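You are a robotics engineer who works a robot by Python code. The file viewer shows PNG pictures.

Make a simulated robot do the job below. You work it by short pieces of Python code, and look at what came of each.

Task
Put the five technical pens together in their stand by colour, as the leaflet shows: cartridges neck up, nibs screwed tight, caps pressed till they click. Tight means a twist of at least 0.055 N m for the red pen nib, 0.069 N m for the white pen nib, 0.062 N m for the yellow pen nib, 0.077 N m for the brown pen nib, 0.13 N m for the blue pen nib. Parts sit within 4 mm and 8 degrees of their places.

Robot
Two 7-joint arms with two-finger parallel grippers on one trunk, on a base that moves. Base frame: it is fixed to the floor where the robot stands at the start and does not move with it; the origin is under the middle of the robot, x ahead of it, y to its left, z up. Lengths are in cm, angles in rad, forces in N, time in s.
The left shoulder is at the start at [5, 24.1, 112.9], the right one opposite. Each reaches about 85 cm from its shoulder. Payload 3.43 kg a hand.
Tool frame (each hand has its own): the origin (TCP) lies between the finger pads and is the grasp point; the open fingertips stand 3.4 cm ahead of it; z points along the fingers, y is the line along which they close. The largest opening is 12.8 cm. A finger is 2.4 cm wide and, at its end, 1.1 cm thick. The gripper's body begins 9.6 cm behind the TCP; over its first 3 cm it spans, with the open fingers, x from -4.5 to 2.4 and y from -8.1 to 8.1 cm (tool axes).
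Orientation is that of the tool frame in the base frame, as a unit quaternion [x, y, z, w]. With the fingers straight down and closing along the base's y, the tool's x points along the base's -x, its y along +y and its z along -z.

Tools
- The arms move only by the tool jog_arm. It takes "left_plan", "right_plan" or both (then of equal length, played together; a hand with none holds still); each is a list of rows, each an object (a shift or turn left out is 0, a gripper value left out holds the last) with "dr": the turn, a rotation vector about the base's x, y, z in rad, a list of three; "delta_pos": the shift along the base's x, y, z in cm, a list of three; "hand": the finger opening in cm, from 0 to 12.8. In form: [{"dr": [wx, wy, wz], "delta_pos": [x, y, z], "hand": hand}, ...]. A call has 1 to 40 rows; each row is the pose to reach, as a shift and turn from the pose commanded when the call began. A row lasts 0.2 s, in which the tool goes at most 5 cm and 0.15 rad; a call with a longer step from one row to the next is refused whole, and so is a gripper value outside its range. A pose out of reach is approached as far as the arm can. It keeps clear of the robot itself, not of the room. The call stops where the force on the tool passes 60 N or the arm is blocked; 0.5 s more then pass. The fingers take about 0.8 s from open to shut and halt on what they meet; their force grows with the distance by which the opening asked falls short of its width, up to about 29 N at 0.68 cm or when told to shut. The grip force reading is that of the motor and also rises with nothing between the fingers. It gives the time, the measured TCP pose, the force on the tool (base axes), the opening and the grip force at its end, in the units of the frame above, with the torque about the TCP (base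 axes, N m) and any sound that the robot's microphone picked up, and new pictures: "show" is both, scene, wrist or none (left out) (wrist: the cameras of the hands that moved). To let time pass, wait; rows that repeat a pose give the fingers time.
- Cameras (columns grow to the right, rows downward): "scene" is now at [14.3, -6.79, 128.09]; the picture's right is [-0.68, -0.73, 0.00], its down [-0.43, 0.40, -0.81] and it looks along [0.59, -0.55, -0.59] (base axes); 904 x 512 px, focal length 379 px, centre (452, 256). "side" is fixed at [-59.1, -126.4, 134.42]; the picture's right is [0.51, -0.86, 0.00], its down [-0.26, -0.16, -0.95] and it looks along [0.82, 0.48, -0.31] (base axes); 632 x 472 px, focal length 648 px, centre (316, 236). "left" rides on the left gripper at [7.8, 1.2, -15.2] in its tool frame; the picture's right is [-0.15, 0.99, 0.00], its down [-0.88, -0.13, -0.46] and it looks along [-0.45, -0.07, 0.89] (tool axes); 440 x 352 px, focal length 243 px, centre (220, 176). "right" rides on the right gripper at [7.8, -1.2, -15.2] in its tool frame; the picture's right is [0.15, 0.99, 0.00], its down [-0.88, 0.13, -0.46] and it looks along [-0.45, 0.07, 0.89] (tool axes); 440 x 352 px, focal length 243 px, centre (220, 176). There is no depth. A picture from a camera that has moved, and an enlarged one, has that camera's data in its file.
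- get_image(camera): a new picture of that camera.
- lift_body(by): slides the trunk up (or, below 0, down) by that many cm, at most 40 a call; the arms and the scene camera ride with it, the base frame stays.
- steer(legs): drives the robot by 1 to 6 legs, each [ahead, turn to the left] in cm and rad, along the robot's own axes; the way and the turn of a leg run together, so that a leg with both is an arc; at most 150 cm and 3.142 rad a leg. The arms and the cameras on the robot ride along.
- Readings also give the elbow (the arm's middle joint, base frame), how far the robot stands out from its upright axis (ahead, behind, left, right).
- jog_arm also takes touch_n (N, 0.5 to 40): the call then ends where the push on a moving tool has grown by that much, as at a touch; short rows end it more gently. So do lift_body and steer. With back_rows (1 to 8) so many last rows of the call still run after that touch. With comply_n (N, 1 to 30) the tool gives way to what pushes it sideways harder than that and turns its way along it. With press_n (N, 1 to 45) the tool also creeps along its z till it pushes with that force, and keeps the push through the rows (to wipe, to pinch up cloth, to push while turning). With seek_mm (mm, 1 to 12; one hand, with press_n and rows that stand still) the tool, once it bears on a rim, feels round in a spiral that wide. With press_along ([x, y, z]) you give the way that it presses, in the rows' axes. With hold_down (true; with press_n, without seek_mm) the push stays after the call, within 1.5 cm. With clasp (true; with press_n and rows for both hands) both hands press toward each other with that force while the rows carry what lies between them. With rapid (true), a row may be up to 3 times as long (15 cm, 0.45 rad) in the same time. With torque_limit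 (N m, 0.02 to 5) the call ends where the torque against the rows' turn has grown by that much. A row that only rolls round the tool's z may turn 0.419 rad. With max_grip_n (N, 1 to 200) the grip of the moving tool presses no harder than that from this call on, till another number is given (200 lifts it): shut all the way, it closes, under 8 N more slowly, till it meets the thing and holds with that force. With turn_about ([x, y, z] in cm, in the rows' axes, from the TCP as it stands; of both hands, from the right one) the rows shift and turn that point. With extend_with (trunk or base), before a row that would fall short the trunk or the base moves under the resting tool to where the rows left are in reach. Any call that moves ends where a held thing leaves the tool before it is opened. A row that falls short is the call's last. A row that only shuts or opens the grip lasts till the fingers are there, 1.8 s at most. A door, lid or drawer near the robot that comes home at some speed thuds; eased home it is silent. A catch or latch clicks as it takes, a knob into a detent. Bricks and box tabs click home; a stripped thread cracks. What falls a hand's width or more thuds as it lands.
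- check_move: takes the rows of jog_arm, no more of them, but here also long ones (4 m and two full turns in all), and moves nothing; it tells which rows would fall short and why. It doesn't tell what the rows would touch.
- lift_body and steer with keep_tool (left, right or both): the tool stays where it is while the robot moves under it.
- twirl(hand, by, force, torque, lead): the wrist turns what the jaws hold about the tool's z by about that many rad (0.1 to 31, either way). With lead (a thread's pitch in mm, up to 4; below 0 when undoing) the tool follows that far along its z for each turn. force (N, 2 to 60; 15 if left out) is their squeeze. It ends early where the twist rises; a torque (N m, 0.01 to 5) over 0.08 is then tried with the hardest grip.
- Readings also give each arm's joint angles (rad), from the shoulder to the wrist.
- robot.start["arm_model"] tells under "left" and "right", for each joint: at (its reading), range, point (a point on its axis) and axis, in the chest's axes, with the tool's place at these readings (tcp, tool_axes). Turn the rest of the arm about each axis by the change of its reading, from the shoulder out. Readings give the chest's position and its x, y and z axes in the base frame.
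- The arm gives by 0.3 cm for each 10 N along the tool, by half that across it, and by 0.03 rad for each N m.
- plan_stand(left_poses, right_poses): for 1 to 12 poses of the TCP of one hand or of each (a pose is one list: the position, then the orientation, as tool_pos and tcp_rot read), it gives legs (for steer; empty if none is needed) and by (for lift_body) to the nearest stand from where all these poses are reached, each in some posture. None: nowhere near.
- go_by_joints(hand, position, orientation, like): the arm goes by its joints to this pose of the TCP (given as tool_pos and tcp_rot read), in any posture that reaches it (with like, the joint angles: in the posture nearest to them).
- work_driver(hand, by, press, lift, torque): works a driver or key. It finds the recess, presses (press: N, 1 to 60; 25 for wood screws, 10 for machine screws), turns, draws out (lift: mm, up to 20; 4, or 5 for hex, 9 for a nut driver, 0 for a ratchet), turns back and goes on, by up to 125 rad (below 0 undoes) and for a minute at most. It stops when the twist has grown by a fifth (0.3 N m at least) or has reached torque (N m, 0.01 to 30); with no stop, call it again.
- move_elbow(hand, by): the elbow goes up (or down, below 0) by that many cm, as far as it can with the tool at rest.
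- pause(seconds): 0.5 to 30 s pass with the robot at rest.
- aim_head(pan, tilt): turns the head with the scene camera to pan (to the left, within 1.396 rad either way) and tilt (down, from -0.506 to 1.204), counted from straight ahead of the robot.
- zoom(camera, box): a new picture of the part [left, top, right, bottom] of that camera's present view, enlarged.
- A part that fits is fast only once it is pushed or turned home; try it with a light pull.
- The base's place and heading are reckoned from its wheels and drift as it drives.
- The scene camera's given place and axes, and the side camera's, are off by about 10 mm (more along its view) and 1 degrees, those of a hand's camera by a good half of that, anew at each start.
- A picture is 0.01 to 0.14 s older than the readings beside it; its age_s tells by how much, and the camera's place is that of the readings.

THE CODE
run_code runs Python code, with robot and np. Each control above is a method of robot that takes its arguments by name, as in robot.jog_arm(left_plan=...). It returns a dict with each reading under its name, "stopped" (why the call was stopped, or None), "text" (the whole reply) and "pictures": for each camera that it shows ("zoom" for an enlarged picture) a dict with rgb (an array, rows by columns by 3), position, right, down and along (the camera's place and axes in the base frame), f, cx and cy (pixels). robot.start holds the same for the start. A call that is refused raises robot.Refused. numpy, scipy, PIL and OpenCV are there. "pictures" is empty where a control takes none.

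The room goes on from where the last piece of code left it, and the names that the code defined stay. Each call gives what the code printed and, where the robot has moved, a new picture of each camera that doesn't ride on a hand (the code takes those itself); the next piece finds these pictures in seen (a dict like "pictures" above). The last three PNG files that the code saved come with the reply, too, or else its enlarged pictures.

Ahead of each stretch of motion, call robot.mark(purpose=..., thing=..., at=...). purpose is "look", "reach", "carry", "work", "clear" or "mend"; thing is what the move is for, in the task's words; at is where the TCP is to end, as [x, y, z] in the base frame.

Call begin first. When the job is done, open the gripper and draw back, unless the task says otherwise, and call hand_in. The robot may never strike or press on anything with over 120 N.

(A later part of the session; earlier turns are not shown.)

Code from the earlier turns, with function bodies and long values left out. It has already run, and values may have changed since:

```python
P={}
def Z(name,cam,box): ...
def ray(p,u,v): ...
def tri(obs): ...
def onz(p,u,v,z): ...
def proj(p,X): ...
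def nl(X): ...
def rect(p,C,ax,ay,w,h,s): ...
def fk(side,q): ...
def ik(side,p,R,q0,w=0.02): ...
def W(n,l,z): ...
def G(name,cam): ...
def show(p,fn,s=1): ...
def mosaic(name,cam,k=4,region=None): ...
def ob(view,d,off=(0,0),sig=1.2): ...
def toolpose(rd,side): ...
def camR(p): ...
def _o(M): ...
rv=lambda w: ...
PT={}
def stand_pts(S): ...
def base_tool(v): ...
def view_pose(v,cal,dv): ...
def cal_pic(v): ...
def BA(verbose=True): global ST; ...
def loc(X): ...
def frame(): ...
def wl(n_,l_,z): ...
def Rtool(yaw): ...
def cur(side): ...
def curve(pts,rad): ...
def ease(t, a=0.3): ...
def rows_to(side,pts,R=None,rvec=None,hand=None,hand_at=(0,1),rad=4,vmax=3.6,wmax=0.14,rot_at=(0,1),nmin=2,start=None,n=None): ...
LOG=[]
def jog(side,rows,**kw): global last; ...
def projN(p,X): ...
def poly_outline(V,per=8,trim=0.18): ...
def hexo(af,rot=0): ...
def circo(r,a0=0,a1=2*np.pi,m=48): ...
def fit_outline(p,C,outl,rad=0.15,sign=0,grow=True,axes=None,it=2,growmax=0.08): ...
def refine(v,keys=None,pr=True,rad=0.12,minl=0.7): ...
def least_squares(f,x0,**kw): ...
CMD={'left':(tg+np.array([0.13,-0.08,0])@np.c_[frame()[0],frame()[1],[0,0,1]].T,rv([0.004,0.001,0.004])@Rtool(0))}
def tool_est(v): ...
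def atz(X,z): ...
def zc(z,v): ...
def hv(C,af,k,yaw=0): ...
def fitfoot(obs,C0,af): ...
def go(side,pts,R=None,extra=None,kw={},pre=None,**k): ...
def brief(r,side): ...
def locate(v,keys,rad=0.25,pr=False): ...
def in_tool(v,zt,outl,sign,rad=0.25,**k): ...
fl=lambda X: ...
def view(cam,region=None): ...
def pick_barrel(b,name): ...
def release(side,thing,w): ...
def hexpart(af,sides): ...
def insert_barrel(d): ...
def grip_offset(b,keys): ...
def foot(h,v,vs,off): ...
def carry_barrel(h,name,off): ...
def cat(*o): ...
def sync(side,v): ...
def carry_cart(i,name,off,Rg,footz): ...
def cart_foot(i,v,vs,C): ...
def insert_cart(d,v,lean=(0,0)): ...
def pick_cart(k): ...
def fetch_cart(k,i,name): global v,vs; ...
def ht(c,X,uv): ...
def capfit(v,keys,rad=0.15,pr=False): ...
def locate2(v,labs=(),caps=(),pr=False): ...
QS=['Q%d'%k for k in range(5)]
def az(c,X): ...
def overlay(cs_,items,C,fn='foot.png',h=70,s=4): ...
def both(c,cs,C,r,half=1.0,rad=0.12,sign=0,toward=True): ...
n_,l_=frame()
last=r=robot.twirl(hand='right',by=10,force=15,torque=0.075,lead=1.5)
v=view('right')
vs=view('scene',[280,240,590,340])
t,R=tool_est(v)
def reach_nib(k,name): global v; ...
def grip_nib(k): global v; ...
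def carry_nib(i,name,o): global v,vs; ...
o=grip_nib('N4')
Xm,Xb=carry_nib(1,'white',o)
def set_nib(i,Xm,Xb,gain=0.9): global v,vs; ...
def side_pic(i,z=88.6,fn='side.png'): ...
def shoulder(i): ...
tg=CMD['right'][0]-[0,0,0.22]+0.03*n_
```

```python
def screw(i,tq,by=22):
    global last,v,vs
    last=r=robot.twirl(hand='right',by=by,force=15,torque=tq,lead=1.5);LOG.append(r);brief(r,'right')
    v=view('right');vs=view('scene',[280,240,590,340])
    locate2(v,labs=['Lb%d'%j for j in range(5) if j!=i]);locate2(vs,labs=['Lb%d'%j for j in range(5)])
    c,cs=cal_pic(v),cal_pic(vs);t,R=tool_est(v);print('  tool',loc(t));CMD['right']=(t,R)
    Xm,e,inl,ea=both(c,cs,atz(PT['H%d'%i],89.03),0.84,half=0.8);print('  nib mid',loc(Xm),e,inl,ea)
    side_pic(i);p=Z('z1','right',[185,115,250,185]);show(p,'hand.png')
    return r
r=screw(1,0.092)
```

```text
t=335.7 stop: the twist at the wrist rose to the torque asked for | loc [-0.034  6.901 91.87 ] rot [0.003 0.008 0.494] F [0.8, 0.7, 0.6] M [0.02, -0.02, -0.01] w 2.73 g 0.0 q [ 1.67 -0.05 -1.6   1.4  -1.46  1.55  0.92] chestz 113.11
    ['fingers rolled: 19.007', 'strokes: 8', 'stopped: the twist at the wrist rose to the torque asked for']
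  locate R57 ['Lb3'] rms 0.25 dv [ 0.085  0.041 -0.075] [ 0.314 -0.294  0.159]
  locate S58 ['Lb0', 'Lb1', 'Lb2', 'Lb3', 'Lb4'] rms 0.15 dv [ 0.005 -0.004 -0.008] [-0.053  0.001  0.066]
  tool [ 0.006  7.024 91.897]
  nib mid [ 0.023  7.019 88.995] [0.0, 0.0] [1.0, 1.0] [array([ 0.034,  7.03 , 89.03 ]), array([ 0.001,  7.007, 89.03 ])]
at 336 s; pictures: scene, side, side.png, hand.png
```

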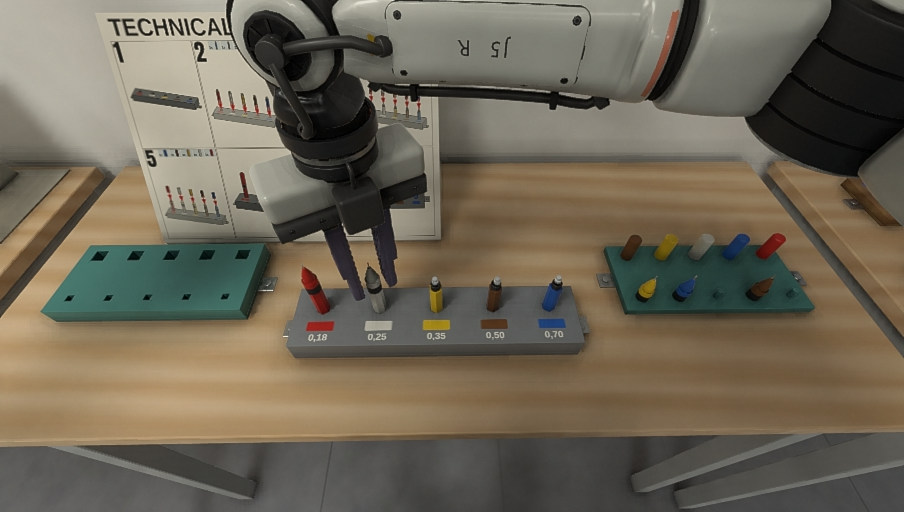

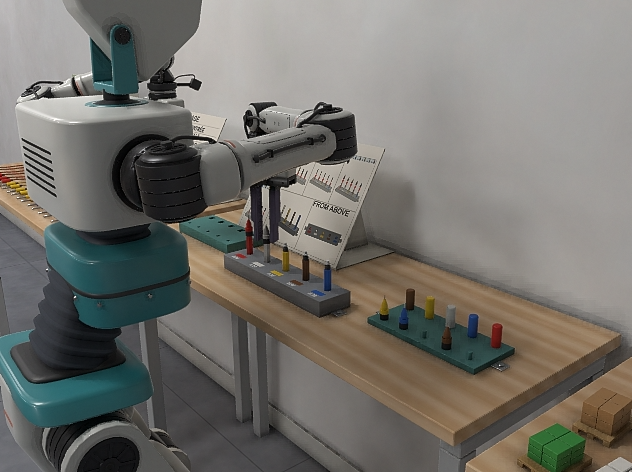

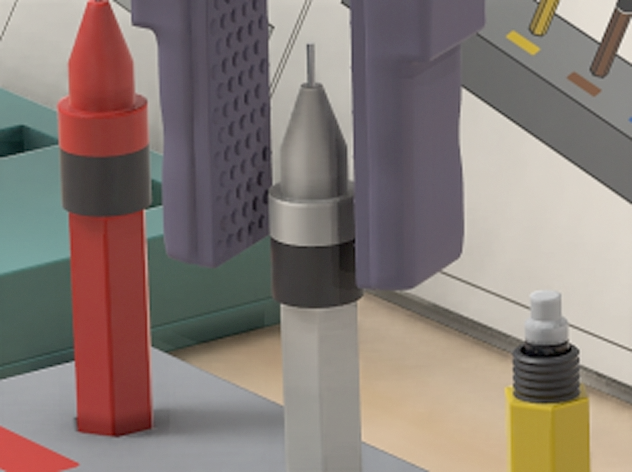

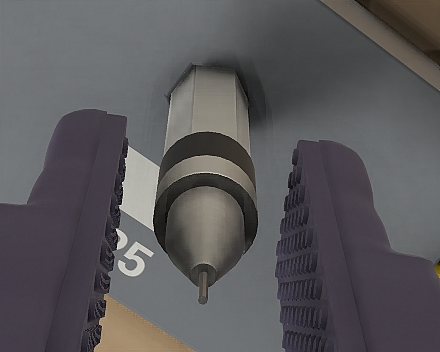

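```python
def grip_nib(k):
    global v
    t,R=tool_est(v);CMD['right']=(0.3*CMD['right'][0]+0.7*t,_o(0.5*CMD['right'][1]+0.5*R));tg=atz(PT[k],85.1)
    r=go('right',[tg],R=Rtool(0),vmax=0.6,extra=[dict(hand=0.0)],kw=dict(max_grip_n=18))
    assert 1.55<r['right_gripper_width']<1.75
    v=view('right');locate2(v,caps=QS);t,R=tool_est(v);print('  tool',loc(t),'cmd',loc(CMD['right'][0]),'nib in tool',R.T@(atz(PT[k],82.4)-t))
    o=in_tool(v,t[2]-82.36,circo(0.84,-1.2,1.2,30),0,rad=0.15,grow=False,growmax=0)
    CMD['right']=(0.5*CMD['right'][0]+0.5*t,_o(0.5*CMD['right'][1]+0.5*R));return o
def set_nib(i,Xm,Xb,gain=0.7):
    global v,vs
    t,R=tool_est(v);CMD['right']=(t,_o(0.5*CMD['right'][1]+0.5*R));c0=t;aim=(Xb+PT['H%d'%i])/2
    tg=c0+gain*atz(aim-Xm,0);z=c0[2]-(Xm[2]-89.3)
    r=go('right',[atz(tg,c0[2]-0.6),atz(tg,z)],R=Rtool(0),rad=0.2,vmax=0.3,kw=dict(touch_n=8))
    v=view('right');vs=view('scene',[280,240,590,340])
    locate2(v,labs=['Lb%d'%j for j in range(5) if j!=i]);locate2(vs,labs=['Lb%d'%j for j in range(5)])
    c,cs=cal_pic(v),cal_pic(vs);t,R=tool_est(v);print('  tool',loc(t),'cmd',loc(CMD['right'][0]))
    X,e,inl,ea=both(c,cs,t+R@o,0.84,half=0.8);print('  nib mid',loc(X),e,inl);shoulder(i)
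    side_pic(i);return X
reach_nib('N0','yellow')
o=grip_nib('N0')
Xm,Xb=carry_nib(2,'yellow',o)
```

```text
t=339.6 stop: None | loc [  2.291 -27.503  86.43 ] rot [ 0.     0.002 -0.   ] F [0.7, 0.3, -0.1] M [0.0, 0.02, -0.01] w 3.4 g 0.0 q [ 1.56  0.94 -1.66  1.86 -1.6   1.49  0.89] chestz 113.11
    meas-cmd [-0.2    0.006 -0.07 ] [ 0.     0.002 -0.   ] rows 18
  locate R59 ['Q0', 'Q1', 'Q2'] rms 0.53 dv [ 0.001 -0.016 -0.026] [0.    0.052 0.605]
  tool [  2.279 -27.558  86.423] cmd [  2.491 -27.509  86.5  ] nib in tool [ 0.221 -0.052  4.022]
t=341.8 stop: None | loc [  2.607 -27.492  85.1  ] rot [0.002 0.002 0.002] F [0.1, 0.2, 0.5] M [0.02, 0.03, 0.01] w 1.64 g 16.1 q [ 1.53  0.93 -1.66  1.84 -1.62  1.46  0.88] chestz 113.11
    meas-cmd [0.116 0.017 0.   ] [0.002 0.002 0.002] rows 5
  locate R60 ['Q0', 'Q1', 'Q2'] rms 0.49 dv [0.018 0.024 0.006] [-0.147  0.043  0.352]
  tool [  2.556 -27.509  85.105] cmd [  2.491 -27.509  85.1  ] nib in tool [-0.059  0.002  2.705]
  in tool [-0.076 -0.014  2.745] g 0.000 rms 0.22 inl 1.00
t=345.1 stop: None | loc [ 0.125 -0.064 94.14 ] rot [0.    0.002 0.002] F [0.5, 0.4, -1.1] M [0.0, 0.01, -0.01] w 1.64 g 15.8 q [ 1.72  0.17 -1.58  1.61 -1.43  1.58  1.4 ] chestz 112.98
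    meas-cmd [ 0.072 -0.064 -0.005] [0.    0.002 0.002] rows 15
  locate R61 ['Lb0', 'Lb4'] rms 0.19 dv [ 0.011 -0.    -0.106] [-0.074 -0.067 -0.22 ]
  locate S62 ['Lb0', 'Lb1', 'Lb2', 'Lb3', 'Lb4'] rms 0.14 dv [ 0.007 -0.005 -0.008] [-0.063 -0.026  0.067]
  tool [ 0.168 -0.003 94.134] cmd [ 0.053 -0.    94.145]
  nib mid [ 0.111  0.03  91.456] [0.02, 0.02] [1.0, 1.0] pred [ 0.086  0.008 91.388]
  thread foot [ 0.011 -0.029 87.826] [0.02, 0.02] [1.0, 1.0]
at 345 s; pictures: scene, side, foot.png
```

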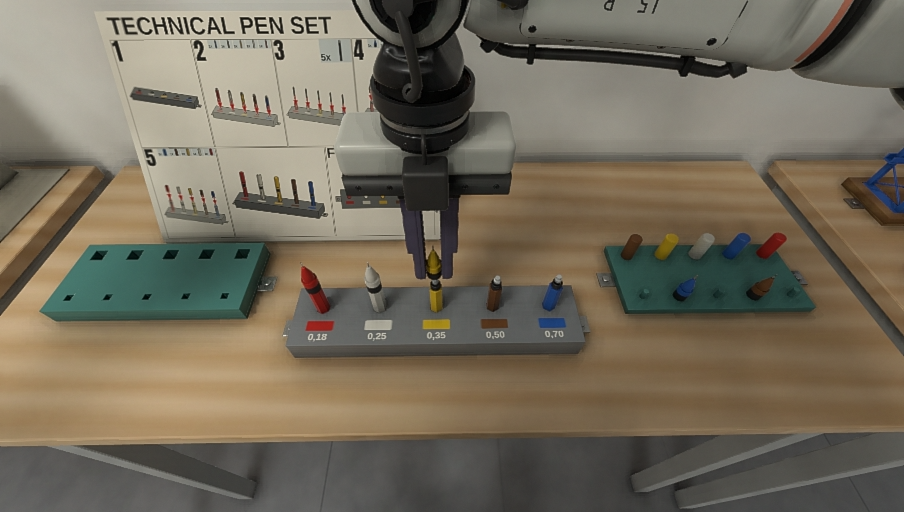

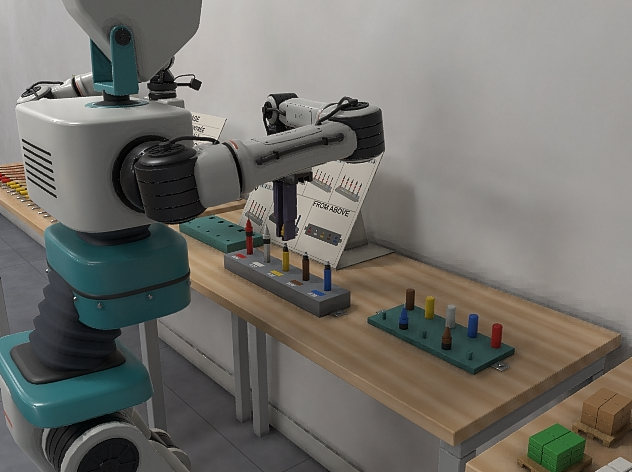

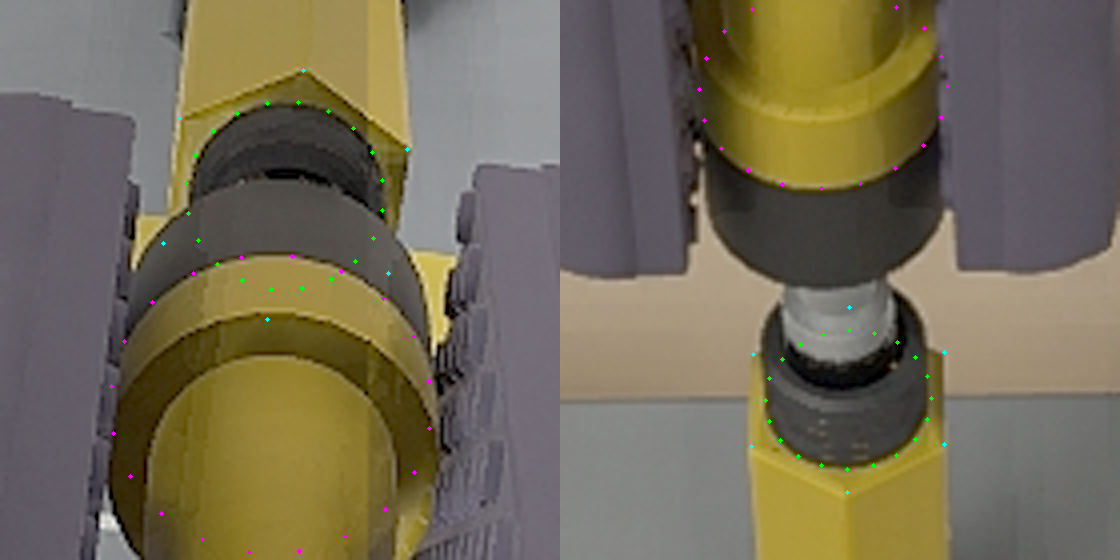

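```python
def set_and_screw(i,name,tq):
    X=set_nib(i,Xm,Xb);d=loc(X)-loc(PT['H%d'%i])
    if 89.4<X[2]<89.56 and np.hypot(d[0],d[1])<0.15 and last['right_wrist_force'][2]<9:
        robot.mark(purpose='work',thing=name+' pen nib',at=fl(atz(PT['H%d'%i],91.8)))
        return screw(i,tq)
    print('not screwed yet',d)
r=set_and_screw(2,'yellow',0.085)
```

```text
t=347.5 stop: None | loc [ 0.039 -0.033 92.17 ] rot [-0.002  0.    -0.006] F [-0.5, -0.4, 5.6] M [-0.07, -0.01, 0.01] w 1.64 g 15.6 q [ 1.68  0.17 -1.61  1.62 -1.46  1.54  1.42] chestz 112.99
    meas-cmd [-0.055  0.002  0.192] [-0.002  0.    -0.006] rows 11
  locate R63 ['Lb0', 'Lb4'] rms 0.10 dv [ 0.048  0.085 -0.025] [ 0.329 -0.185 -0.073]
  locate S64 ['Lb0', 'Lb1', 'Lb2', 'Lb3', 'Lb4'] rms 0.15 dv [ 0.003 -0.001 -0.012] [-0.012  0.048  0.083]
  tool [ 0.012 -0.003 92.116] cmd [ 0.093 -0.034 91.978]
  nib mid [-0.04   0.028 89.435] [0.02, 0.02] [1.0, 1.0]
  shoulder [-0.032  0.017 87.799] [0.01, 0.01] 1.0 0.8333333333333334
t=417.6 stop: the twist at the wrist rose to the torque asked for | loc [-0.138  0.04  91.86 ] rot [-0.008 -0.011  0.627] F [0.2, 0.0, -0.2] M [0.0, 0.04, 0.01] w 2.73 g 0.2 q [ 1.59  0.17 -1.51  1.64 -1.56  1.63  0.81] chestz 112.98
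    ['fingers rolled: 18.78', 'strokes: 8', 'stopped: the twist at the wrist rose to the torque asked for']
  locate R65 ['Lb0'] rms 0.18 dv [ 0.125 -0.042 -0.034] [-0.223 -0.18  -0.371]
  locate S66 ['Lb0', 'Lb1', 'Lb2', 'Lb3', 'Lb4'] rms 0.15 dv [ 0.005 -0.004 -0.007] [-0.051 -0.006  0.06 ]
  tool [ 0.037 -0.016 91.875]
  nib mid [ 0.027 -0.001 88.998] [0.01, 0.01] [1.0, 1.0] [array([ 0.04 , -0.005, 89.03 ]), array([-0.  ,  0.01, 89.03])]
at 418 s; pictures: scene, side, side.png, hand.png
```

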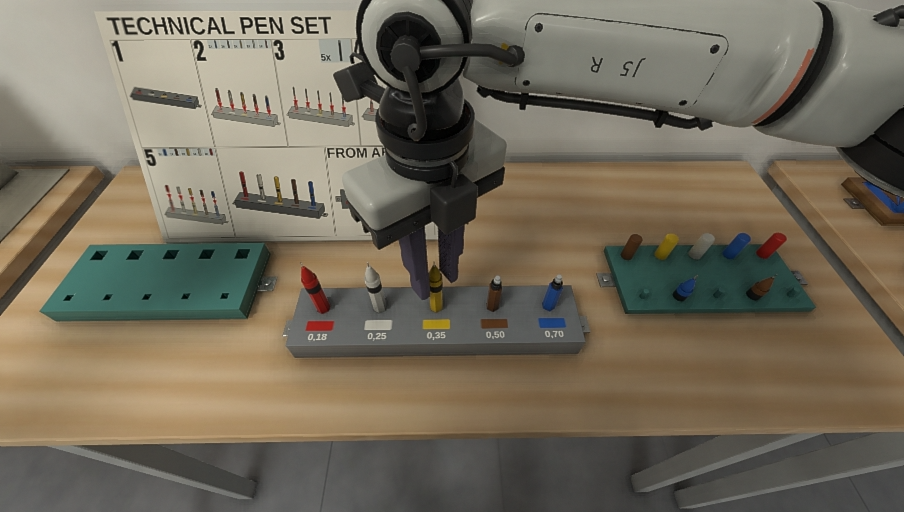

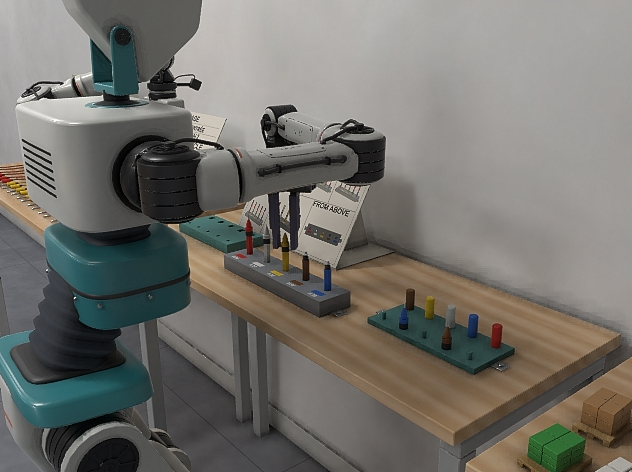

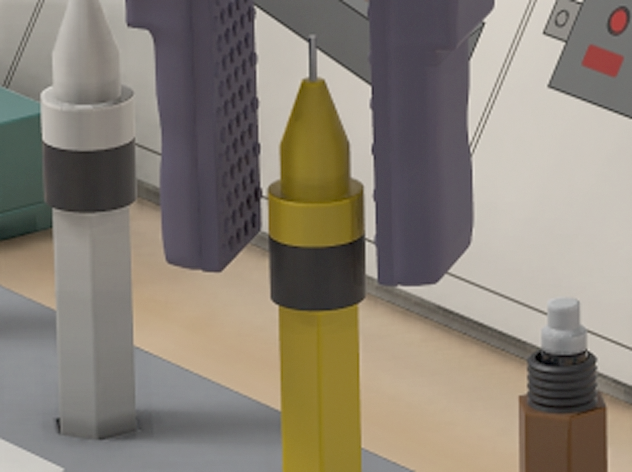

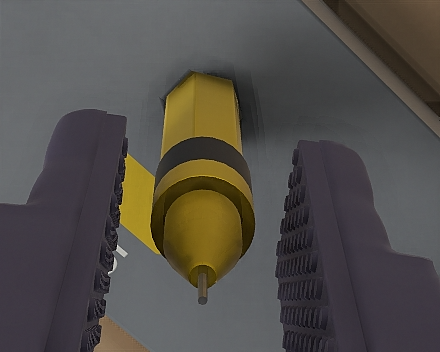

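```python
reach_nib('N3','brown')
o=grip_nib('N3')
Xm,Xb=carry_nib(3,'brown',o)
```

```text
t=421.9 stop: None | loc [  2.508 -42.561  86.52 ] rot [ 0.002  0.002 -0.002] F [0.1, 0.4, -0.5] M [0.04, 0.0, -0.03] w 3.42 g 0.1 q [ 1.44  1.21 -1.48  1.69 -1.62  1.54  0.44] chestz 112.79
    meas-cmd [ 0.025 -0.017  0.02 ] [ 0.002  0.002 -0.002] rows 20
  locate R67 ['Q1', 'Q2', 'Q3', 'Q4'] rms 0.61 dv [-0.05   0.052  0.057] [ 0.206 -0.159 -0.286]
  tool [  2.395 -42.615  86.546] cmd [  2.483 -42.544  86.5  ] nib in tool [ 0.092 -0.063  4.146]
t=424.0 stop: None | loc [  2.559 -42.499  85.04 ] rot [ 0.002  0.002 -0.002] F [1.0, -0.4, -0.5] M [0.0, 0.0, 0.02] w 1.64 g 16.3 q [ 1.4   1.2  -1.49  1.68 -1.64  1.5   0.45] chestz 112.79
    meas-cmd [ 0.076  0.045 -0.06 ] [ 0.002  0.002 -0.002] rows 5
  locate R68 ['Q1', 'Q2', 'Q3', 'Q4'] rms 0.63 dv [-0.07   0.029 -0.043] [ 0.131  0.035 -0.116]
  tool [  2.512 -42.449  84.981] cmd [  2.483 -42.544  85.1  ] nib in tool [-0.025  0.101  2.581]
  in tool [-0.043 -0.019  2.621] g 0.000 rms 0.17 inl 0.80
t=427.8 stop: None | loc [-0.044 -6.95  94.07 ] rot [-0.004  0.001 -0.002] F [-0.1, 0.0, -0.2] M [0.0, -0.01, -0.02] w 1.64 g 15.9 q [ 1.61  0.38 -1.47  1.78 -1.51  1.68  1.37] chestz 113.01
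    meas-cmd [-0.074  0.055  0.049] [-0.004  0.001 -0.002] rows 17
  locate R69 ['Lb1', 'Lb4'] rms 0.21 dv [ 0.1    0.041 -0.063] [-0.018 -0.22  -0.423]
  locate S70 ['Lb0', 'Lb1', 'Lb2', 'Lb3', 'Lb4'] rms 0.15 dv [ 0.003 -0.004 -0.012] [-0.041  0.044  0.058]
  tool [-0.008 -6.912 94.037] cmd [ 0.03  -7.004 94.021]
  nib mid [-0.03  -6.897 91.456] [0.0, 0.0] [0.97, 0.87] pred [-0.048 -6.903 91.416]
  thread foot [ 0.083 -7.014 87.68 ] [0.03, 0.03] [0.47, 0.9]
at 428 s; pictures: scene, side, foot.png
```

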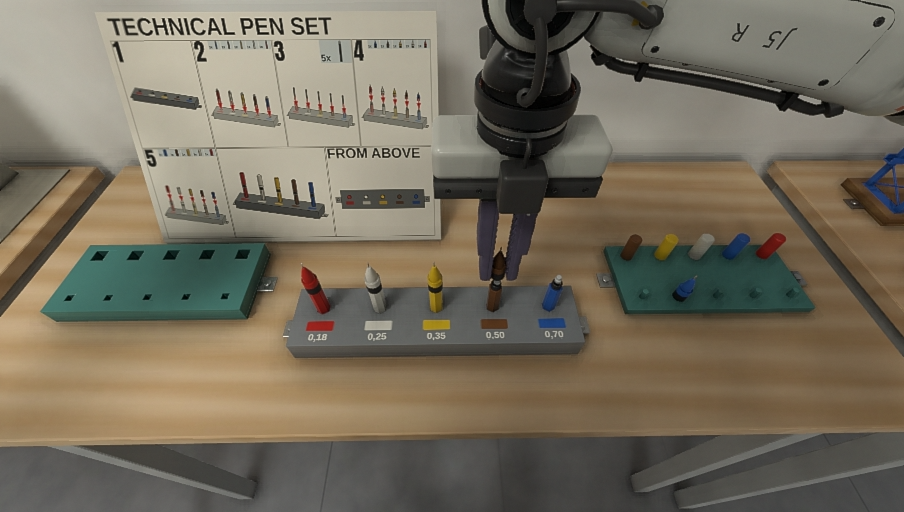

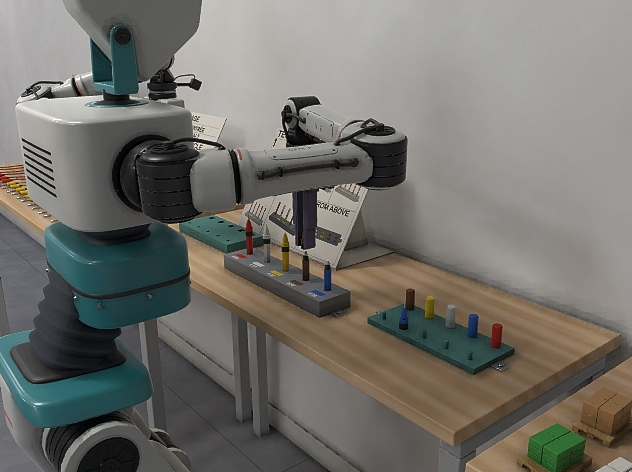

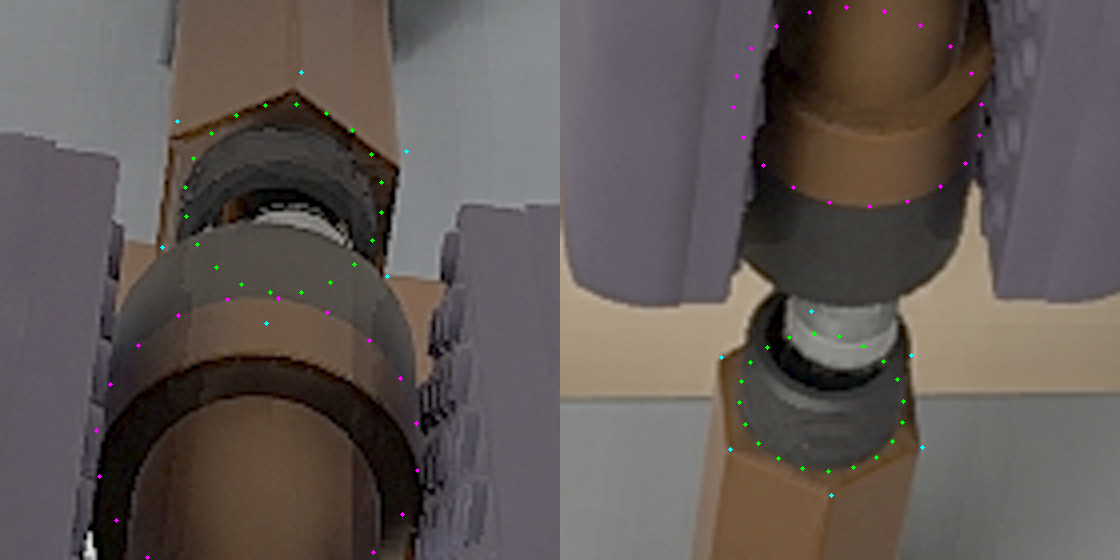

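```python
c,cs=cal_pic(v),cal_pic(vs);C=atz(PT['H3'],87.81);a0=az(cs,C)
f=fit_outline(cs,C,circo(0.6,a0-1.2,a0+1.2,30),rad=0.1,grow=False,growmax=0);print(loc(f['X']),f['inl']);shoulder(3)
Xb=f['X'];assert np.linalg.norm((Xb-PT['H3'])[:2])<0.08
r=set_and_screw(3,'brown',0.103)
```

```text
[-0.001 -6.969 87.81 ] 0.9
  shoulder [ 0.048 -6.941 87.888] [0.04, 0.04] 1.0 0.75
t=430.7 stop: stopped in row 11 (right hand): the force on the tool changed by as much as was asked; the commanded pose now lies on the row's line, as far along as the tool got | loc [ 0.017 -6.97  92.21 ] rot [-0.004  0.001 -0.002] F [0.9, 0.7, 0.5] M [0.0, -0.01, -0.02] w 1.64 g 16.2 q [ 1.58  0.39 -1.49  1.78 -1.54  1.65  1.37] chestz 113.01
    meas-cmd [0.004 0.005 0.001] [-0.004  0.001 -0.002] rows 11
  locate R71 ['Lb1'] rms 0.16 dv [ 0.074 -0.028 -0.03 ] [-0.181 -0.134 -0.266]
  locate S72 ['Lb0', 'Lb1', 'Lb2', 'Lb3', 'Lb4'] rms 0.15 dv [ 0.002  0.003 -0.009] [0.027 0.033 0.113]
  tool [ 0.059 -7.014 92.245] cmd [ 0.013 -6.975 92.209]
  nib mid [ 0.05  -6.995 89.701] [0.0, 0.0] [1.0, 0.9]
  shoulder [ 0.065 -7.01  88.027] [0.0, 0.0] 1.0 1.0
not screwed yet [0.05  0.009 6.298]
at 431 s; pictures: scene, side, side.png
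```

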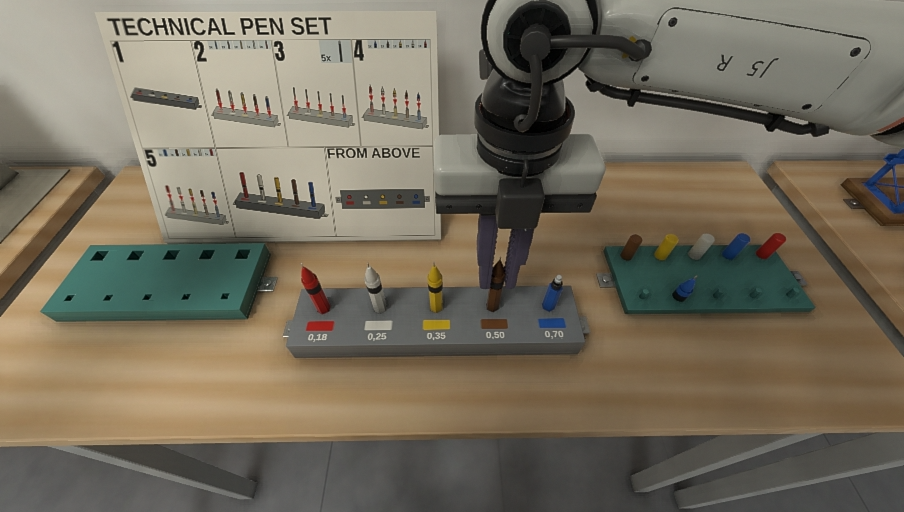

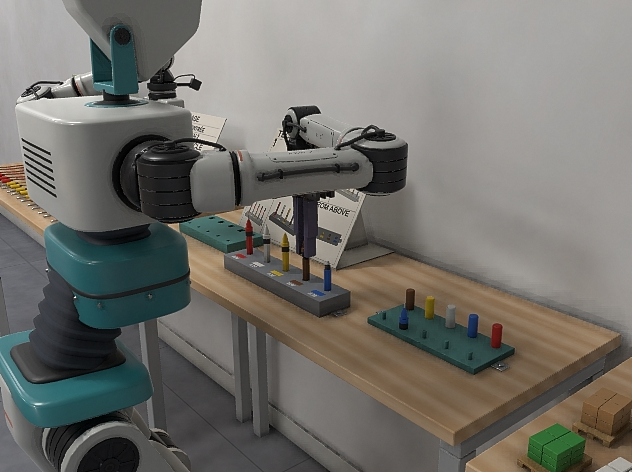

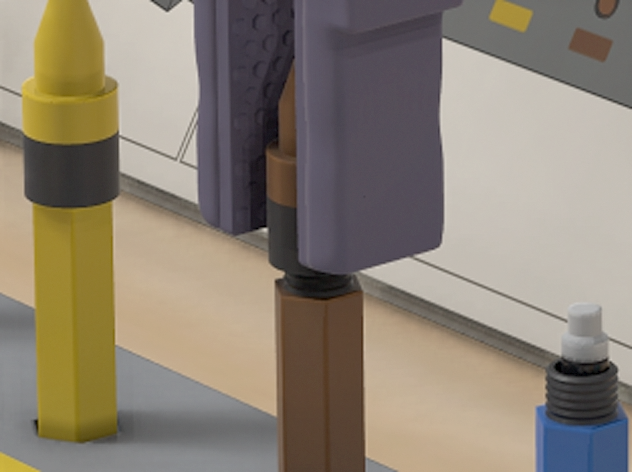

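```python
tg=CMD['right'][0]-[0,0,0.27]-0.03*n_
robot.mark(purpose='work',thing='brown pen nib',at=fl(atz(PT['H3'],91.6)))
r=go('right',[tg],vmax=0.15)
r=screw(3,0.103)
```

```text
t=431.5 stop: None | loc [-0.046 -7.004 92.09 ] rot [-0.001 -0.004 -0.002] F [-0.9, 1.4, 0.5] M [0.12, 0.01, 0.01] w 1.64 g 16.4 q [ 1.58  0.39 -1.49  1.79 -1.55  1.65  1.36] chestz 113.02
    meas-cmd [-0.028 -0.029  0.151] [-0.    -0.004 -0.002] rows 2
t=503.4 stop: the twist at the wrist rose to the torque asked for | loc [ 0.033 -6.985 91.78 ] rot [-0.016 -0.011  0.246] F [-0.4, 0.4, -1.1] M [0.01, 0.0, -0.01] w 2.71 g 0.1 q [ 1.48  0.37 -1.39  1.8  -1.64  1.74  1.13] chestz 113.01
    ['fingers rolled: 19.443', 'strokes: 8', 'stopped: the twist at the wrist rose to the torque asked for']
  locate R73 ['Lb1'] rms 0.11 dv [ 0.065  0.021 -0.   ] [ 0.046 -0.133 -0.21 ]
  locate S74 ['Lb0', 'Lb1', 'Lb2', 'Lb3', 'Lb4'] rms 0.15 dv [ 0.005 -0.005 -0.012] [-0.043  0.015  0.061]
  tool [ 0.11  -6.943 91.724]
  nib mid [ 0.017 -7.009 89.017] [0.01, 0.01] [1.0, 0.9] [array([ 0.021, -7.02 , 89.03 ]), array([ 0.007, -6.993, 89.03 ])]
at 503 s; pictures: scene, side, side.png, hand.png
```

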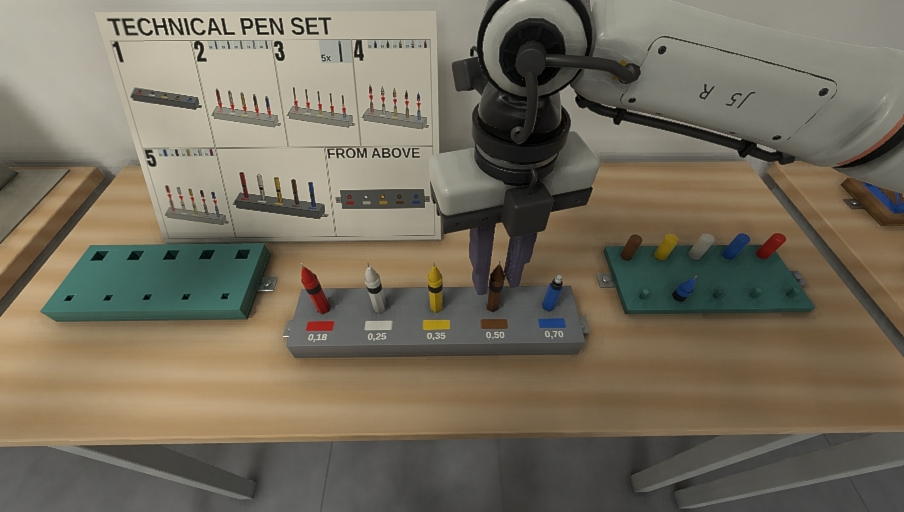

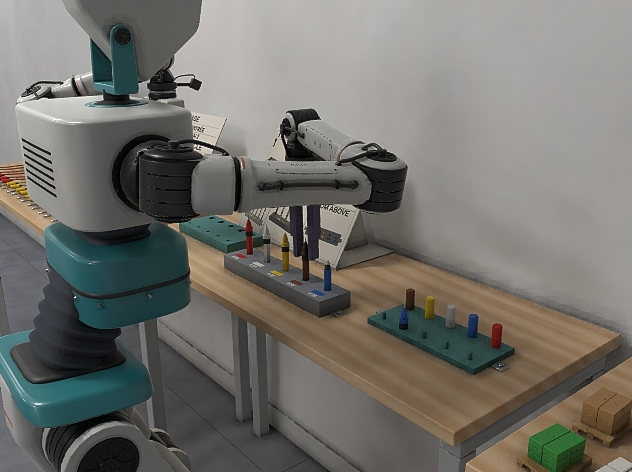

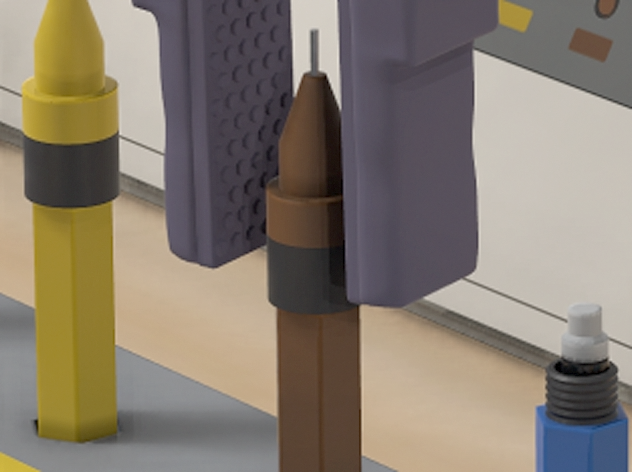

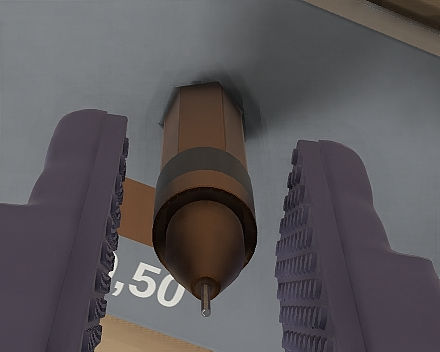

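```python
reach_nib('N1','blue')
o=grip_nib('N1')
Xm,Xb=carry_nib(4,'blue',o)
```

```text
t=506.7 stop: None | loc [  2.438 -32.551  86.48 ] rot [-0.001  0.004  0.006] F [-1.8, -1.1, -0.2] M [0.04, 0.0, -0.01] w 3.41 g 0.1 q [ 1.41  1.04 -1.46  1.82 -1.66  1.56  0.73] chestz 113.27
    meas-cmd [-0.049 -0.019 -0.02 ] [-0.001  0.004  0.006] rows 15
  locate R75 ['Q0', 'Q1', 'Q2', 'Q3'] rms 0.20 dv [ 0.001  0.043 -0.022] [0.112 0.01  0.175]
  tool [  2.454 -32.574  86.517] cmd [  2.487 -32.532  86.5  ] nib in tool [ 0.053 -0.052  4.117]
t=509.1 stop: None | loc [  2.405 -32.521  85.09 ] rot [-0.005 -0.005 -0.002] F [0.0, 0.1, -0.4] M [-0.01, 0.01, -0.01] w 1.64 g 16.3 q [ 1.38  1.04 -1.48  1.83 -1.68  1.53  0.75] chestz 113.27
    meas-cmd [-0.082  0.011 -0.01 ] [-0.005 -0.005 -0.002] rows 5
  locate R76 ['Q0', 'Q1', 'Q2', 'Q3'] rms 0.21 dv [ 0.033 -0.057  0.019] [-0.017 -0.035  0.185]
  tool [  2.426 -32.542  85.098] cmd [  2.487 -32.532  85.1  ] nib in tool [ 0.045 -0.017  2.698]
  in tool [-0.004 -0.012  2.738] g 0.000 rms 0.21 inl 0.93
t=511.9 stop: None | loc [  0.107 -13.95   94.07 ] rot [ 0.004 -0.001 -0.   ] F [0.4, -0.1, -0.2] M [0.0, -0.03, 0.0] w 1.64 g 16.2 q [ 1.56  0.6  -1.41  1.89 -1.53  1.72  1.26] chestz 113.23
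    meas-cmd [ 0.104  0.059 -0.068] [ 0.004 -0.001 -0.   ] rows 12
  locate R77 ['Lb2'] rms 0.11 dv [ 0.054  0.004 -0.007] [-0.015 -0.144 -0.191]
  locate S78 ['Lb0', 'Lb1', 'Lb2', 'Lb3', 'Lb4'] rms 0.15 dv [ 0.007 -0.004 -0.01 ] [-0.052 -0.018  0.072]
  tool [  0.091 -14.031  94.159] cmd [  0.003 -14.009  94.138]
  nib mid [  0.13  -13.991  91.515] [0.02, 0.02] [1.0, 0.73] pred [  0.085 -14.008  91.421]
  thread foot [  0.003 -14.036  87.784] [0.02, 0.02] [0.93, 1.0]
at 512 s; pictures: scene, side, foot.png
```

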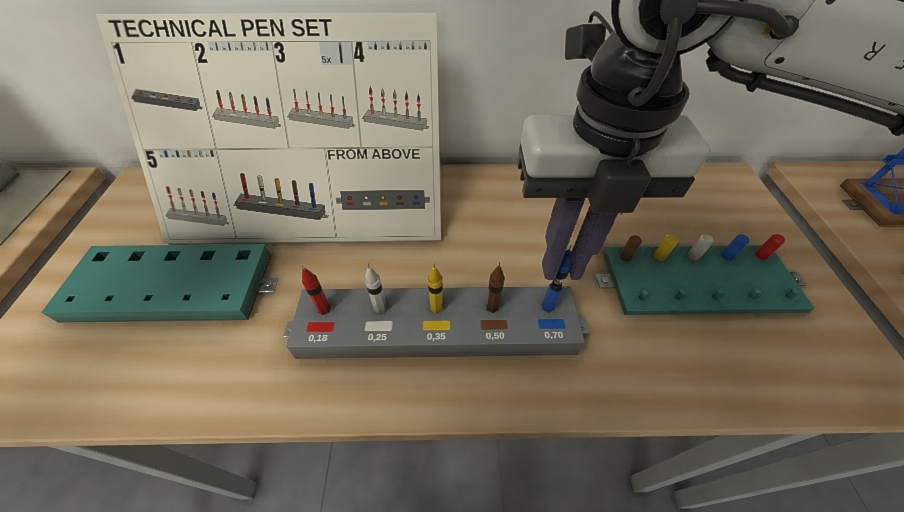

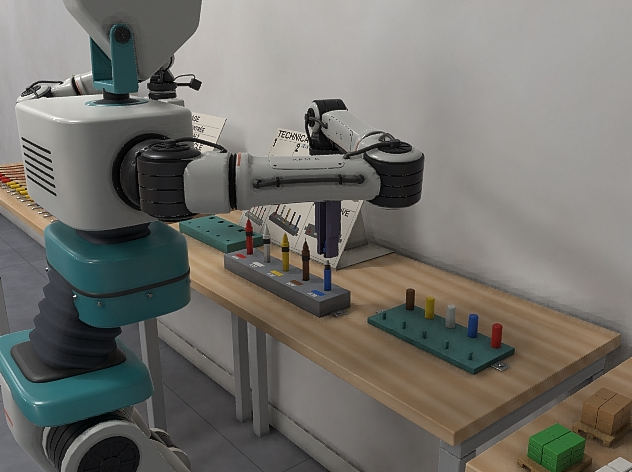

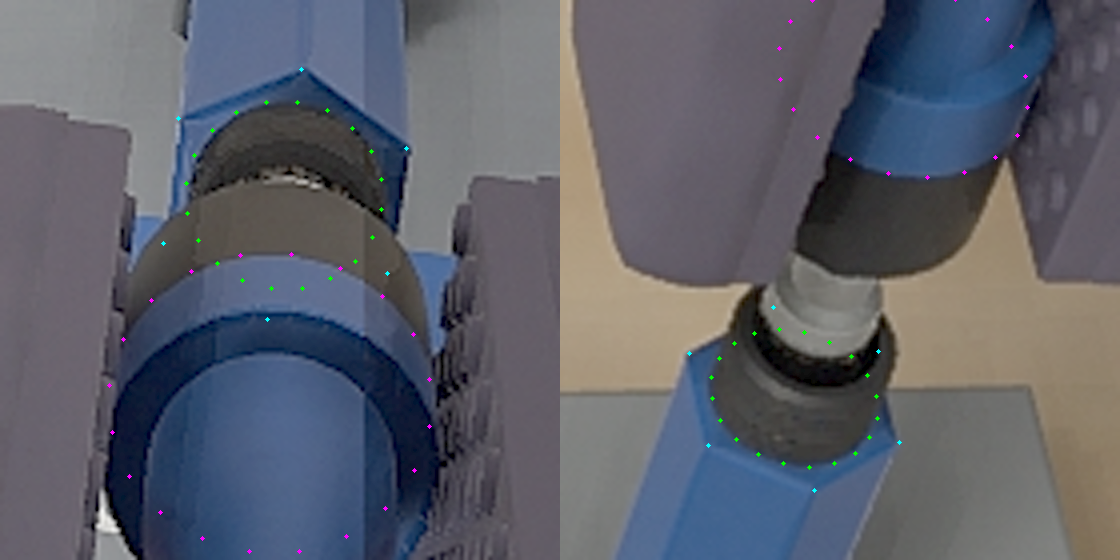

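```python
Xm=Xm-[0,0,0.07]
r=set_and_screw(4,'blue',0.17)
```

```text
t=514.4 stop: None | loc [ -0.037 -14.079  92.02 ] rot [ 0.002 -0.    -0.002] F [-0.4, -0.9, 1.3] M [-0.11, 0.03, 0.01] w 1.64 g 17.2 q [ 1.53  0.6  -1.45  1.9  -1.57  1.68  1.26] chestz 113.27
    meas-cmd [-0.038 -0.026  0.006] [ 0.002 -0.    -0.002] rows 11
  locate R79 ['Lb2'] rms 0.11 dv [0.056 0.035 0.012] [ 0.127 -0.131 -0.173]
  locate S80 ['Lb0', 'Lb1', 'Lb2', 'Lb3', 'Lb4'] rms 0.15 dv [ 0.01  -0.001 -0.011] [-0.022 -0.033  0.093]
  tool [  0.007 -14.042  92.08 ] cmd [  0.001 -14.053  92.014]
  nib mid [  0.044 -13.995  89.422] [0.03, 0.03] [1.0, 0.67]
  shoulder [  0.042 -14.005  87.775] [0.02, 0.02] 1.0 0.8333333333333334
t=585.9 stop: the twist at the wrist rose to the torque asked for | loc [ -0.101 -14.081  91.43 ] rot [ 0.006 -0.009 -0.275] F [0.2, 0.2, -0.2] M [-0.01, 0.01, -0.02] w 2.69 g 0.1 q [ 1.33  0.58 -1.23  1.91 -1.7   1.82  1.52] chestz 113.26
    ['fingers rolled: 19.076', 'strokes: 8', 'stopped: the twist at the wrist rose to the torque asked for']
  locate R81 ['Lb2'] rms 0.18 dv [ 0.122  0.015 -0.002] [ 0.025 -0.192 -0.327]
  locate S82 ['Lb0', 'Lb1', 'Lb2', 'Lb3', 'Lb4'] rms 0.14 dv [ 0.005 -0.004 -0.008] [-0.054 -0.004  0.069]
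  tool [ -0.02  -14.059  91.5  ]
  nib mid [  0.027 -14.018  88.995] [0.02, 0.02] [1.0, 1.0] [array([  0.032, -14.041,  89.03 ]), array([  0.01 , -13.986,  89.03 ])]
at 586 s; pictures: scene, side, side.png, hand.png
```

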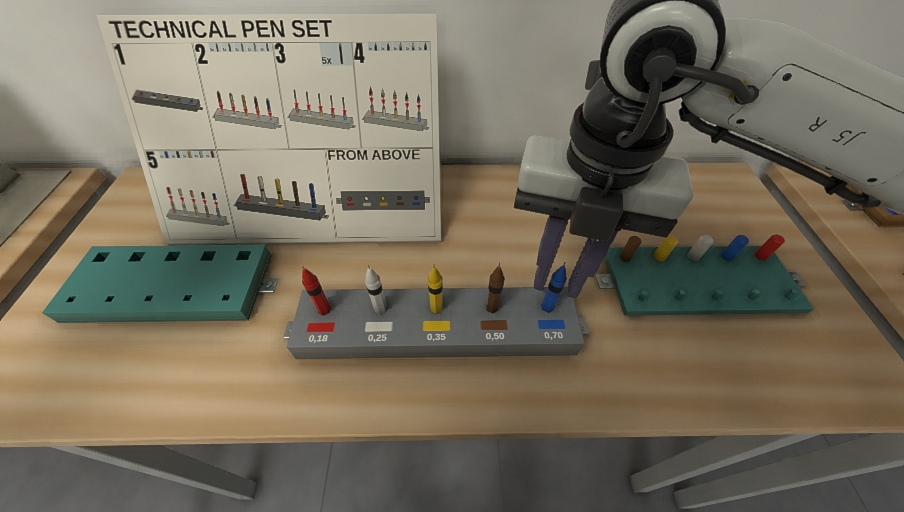

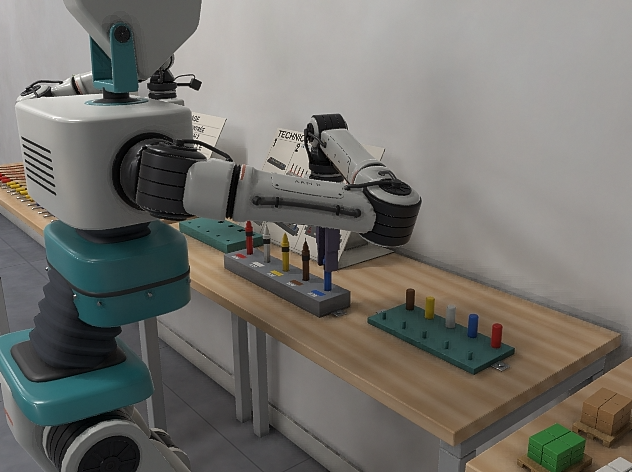

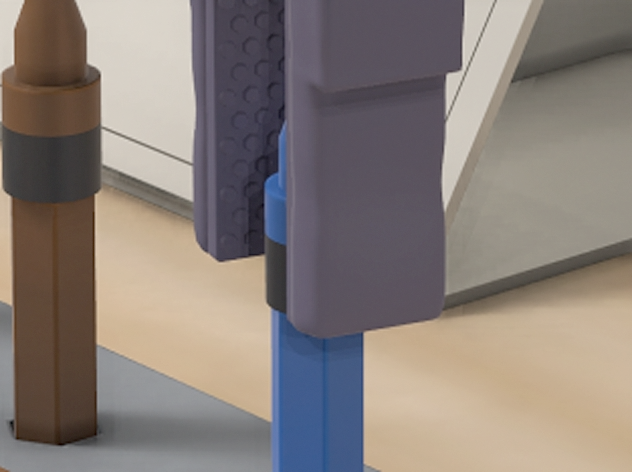

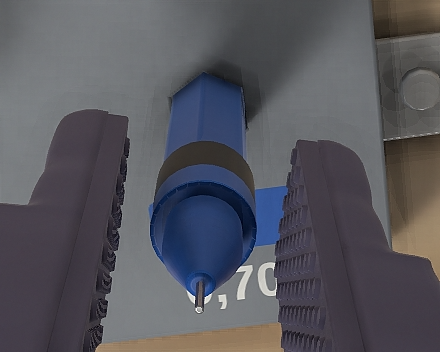

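```python
c0=CMD['right'][0];tg=atz(PT['Q4'],86.8)
rows=rows_to('right',[atz(c0,98.0),atz(tg,95.5),tg],R=Rtool(0),rad=[(1.2,4),(5,3.5)],rot_at=(0.1,0.75),hand=3.4,start=CMD['right'])
w=rows[-1]['dr']
more=[dict(delta_pos=fl(X-c0),dr=w) for X in (atz(tg,85.3),atz(tg,98.3),wl(2,-14,98.3),wl(0,0,98.3),wl(0,14,98.3),wl(0,14,93))]
print(len(rows),robot.check_move(right_plan=rows+more)['text']);print(last['right_elbow'])
```

```text
18 every row is in reach
[25.15, -88.29, 107.56]
at 586 s; pictures: scene, side
```

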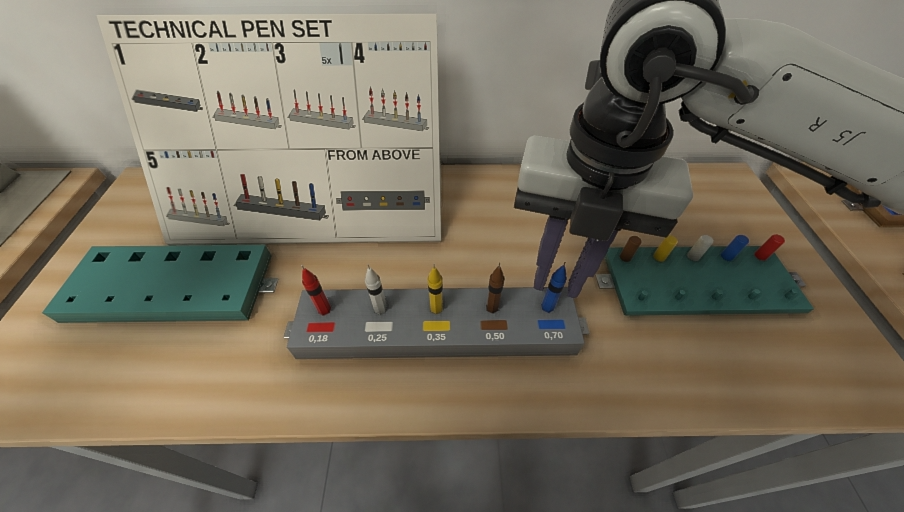

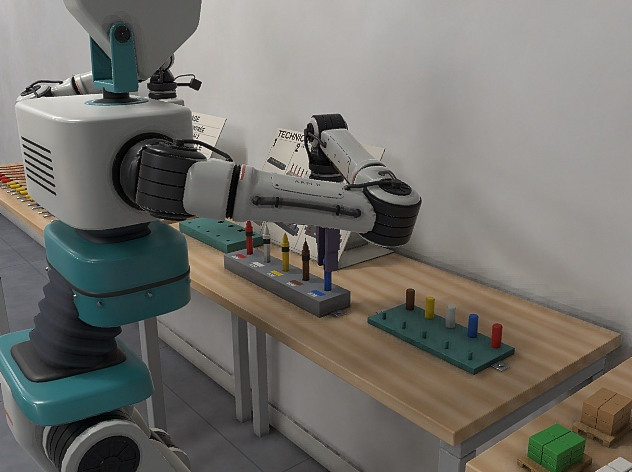

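```python
def pick_cap(k,name,left):
    global v
    c0=CMD['right'][0];tg=atz(PT[k],85.3)
    robot.mark(purpose='reach',thing=name+' pen cap',at=fl(tg))
    r=go('right',[atz(c0,max(c0[2]+5.5,98.0)),atz(tg,95.0),tg],R=Rtool(0),rad=[(1.2,4),(5,3.5)],rot_at=(0.1,0.75),hand=3.4,extra=[dict(hand=0.0)],kw=dict(max_grip_n=200))
    assert 1.5<r['right_gripper_width']<1.8
    v=view('right')
    if left:locate2(v,caps=left)
    t,R=tool_est(v);print('  tool',loc(t),'cmd',loc(CMD['right'][0]),'cap in tool',R.T@(atz(PT[k],83)-t))
    o=in_tool(v,t[2]-81.12,circo(0.852,-1.1,1.1,30),0,rad=0.2,grow=False,growmax=0)
    o2=in_tool(v,t[2]-PT[k][2],circo(0.852,np.pi-1.1,np.pi+1.1,30),0,rad=0.2,grow=False,growmax=0)
    CMD['right']=(0.5*CMD['right'][0]+0.5*t,_o(0.5*CMD['right'][1]+0.5*R))
    return np.array([(o[0]+o2[0])/2,-0.012,o[2]])
def carry_cap(i,name,o):
    global v,vs
    n_,l_=frame();tg=atz(PT['H%d'%i]-o[0]*n_,93.1+o[2])
    robot.mark(purpose='carry',thing=name+' pen cap',at=fl(atz(tg,89.8+o[2])))
    r=go('right',[atz(CMD['right'][0],98.6),atz(tg,98.6),tg],R=Rtool(0),rad=[(5,5),(3,1.2)])
    v=view('right');vs=view('scene',[280,200,620,340])
    locate2(v,labs=['Lb%d'%j for j in range(5) if j!=i]);locate2(vs,labs=['Lb%d'%j for j in range(5)])
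    c,cs=cal_pic(v),cal_pic(vs);t,R=tool_est(v);print('  tool',loc(t),'cmd',loc(CMD['right'][0]))
    C=t+R@o;Xc,e,inl,ea=both(c,cs,C,0.852,half=0.8);print('  cap base',loc(Xc),e,inl,'pred',loc(C))
    Xn,e,inl,ea=both(c,cs,atz(PT['H%d'%i],89.01),0.84,half=0.8);print('  nib mid',loc(Xn),e,inl)
    overlay((c,cs),[(Xc,0.852,(255,0,255)),(Xn,0.84,(0,255,0))],Xn+[0,0,2],h=90,s=3)
    side_pic(i,92);return Xc,Xn
o=pick_cap('Q4','red',['Q0','Q1','Q2','Q3'])
Xc,Xn=carry_cap(0,'red',o)
```

```text
t=590.5 stop: None | loc [  9.421 -47.546  85.36 ] rot [ 0.004 -0.001 -0.002] F [0.1, -0.8, 0.1] M [-0.01, 0.03, -0.02] w 1.63 g 28.9 q [ 1.39  1.02 -1.42  1.24 -1.66  1.53  0.18] chestz 113.34
    meas-cmd [-0.059 -0.024  0.06 ] [ 0.004 -0.001 -0.002] rows 19
  locate R83 ['Q2', 'Q3'] rms 0.23 dv [ 0.019  0.001 -0.023] [-0.117  0.042 -0.137]
  tool [  9.493 -47.512  85.345] cmd [  9.48  -47.521  85.3  ] cap in tool [-0.013  0.016  2.345]
  in tool [-0.056 -0.011  4.225] g 0.000 rms 0.12 inl 0.97
  in tool [-0.013 -0.023  0.341] g 0.000 rms 0.32 inl 0.93
t=596.0 stop: None | loc [ 0.096 14.006 97.23 ] rot [ 0.002 -0.    -0.002] F [0.9, -0.5, -0.7] M [-0.02, 0.01, 0.0] w 1.63 g 28.6 q [ 1.71 -0.3  -1.48  1.08 -1.48  1.67  1.36] chestz 113.25
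    meas-cmd [ 0.062 -0.002 -0.095] [ 0.002 -0.    -0.002] rows 25
  locate R84 ['Lb2'] rms 0.22 dv [ 0.078  0.034 -0.046] [ 0.275 -0.343  0.157]
  locate S85 ['Lb0', 'Lb1', 'Lb2', 'Lb3', 'Lb4'] rms 0.15 dv [ 0.007 -0.007 -0.009] [-0.065 -0.023  0.017]
  tool [ 0.09  14.016 97.197] cmd [ 0.034 14.009 97.325]
  cap base [ 0.086 14.047 93.147] [0.02, 0.02] [0.93, 0.7] pred [ 0.057 14.041 92.972]
  nib mid [ 0.012 13.993 89.02 ] [0.02, 0.02] [1.0, 1.0]
at 596 s; pictures: scene, side, foot.png, side.png
```

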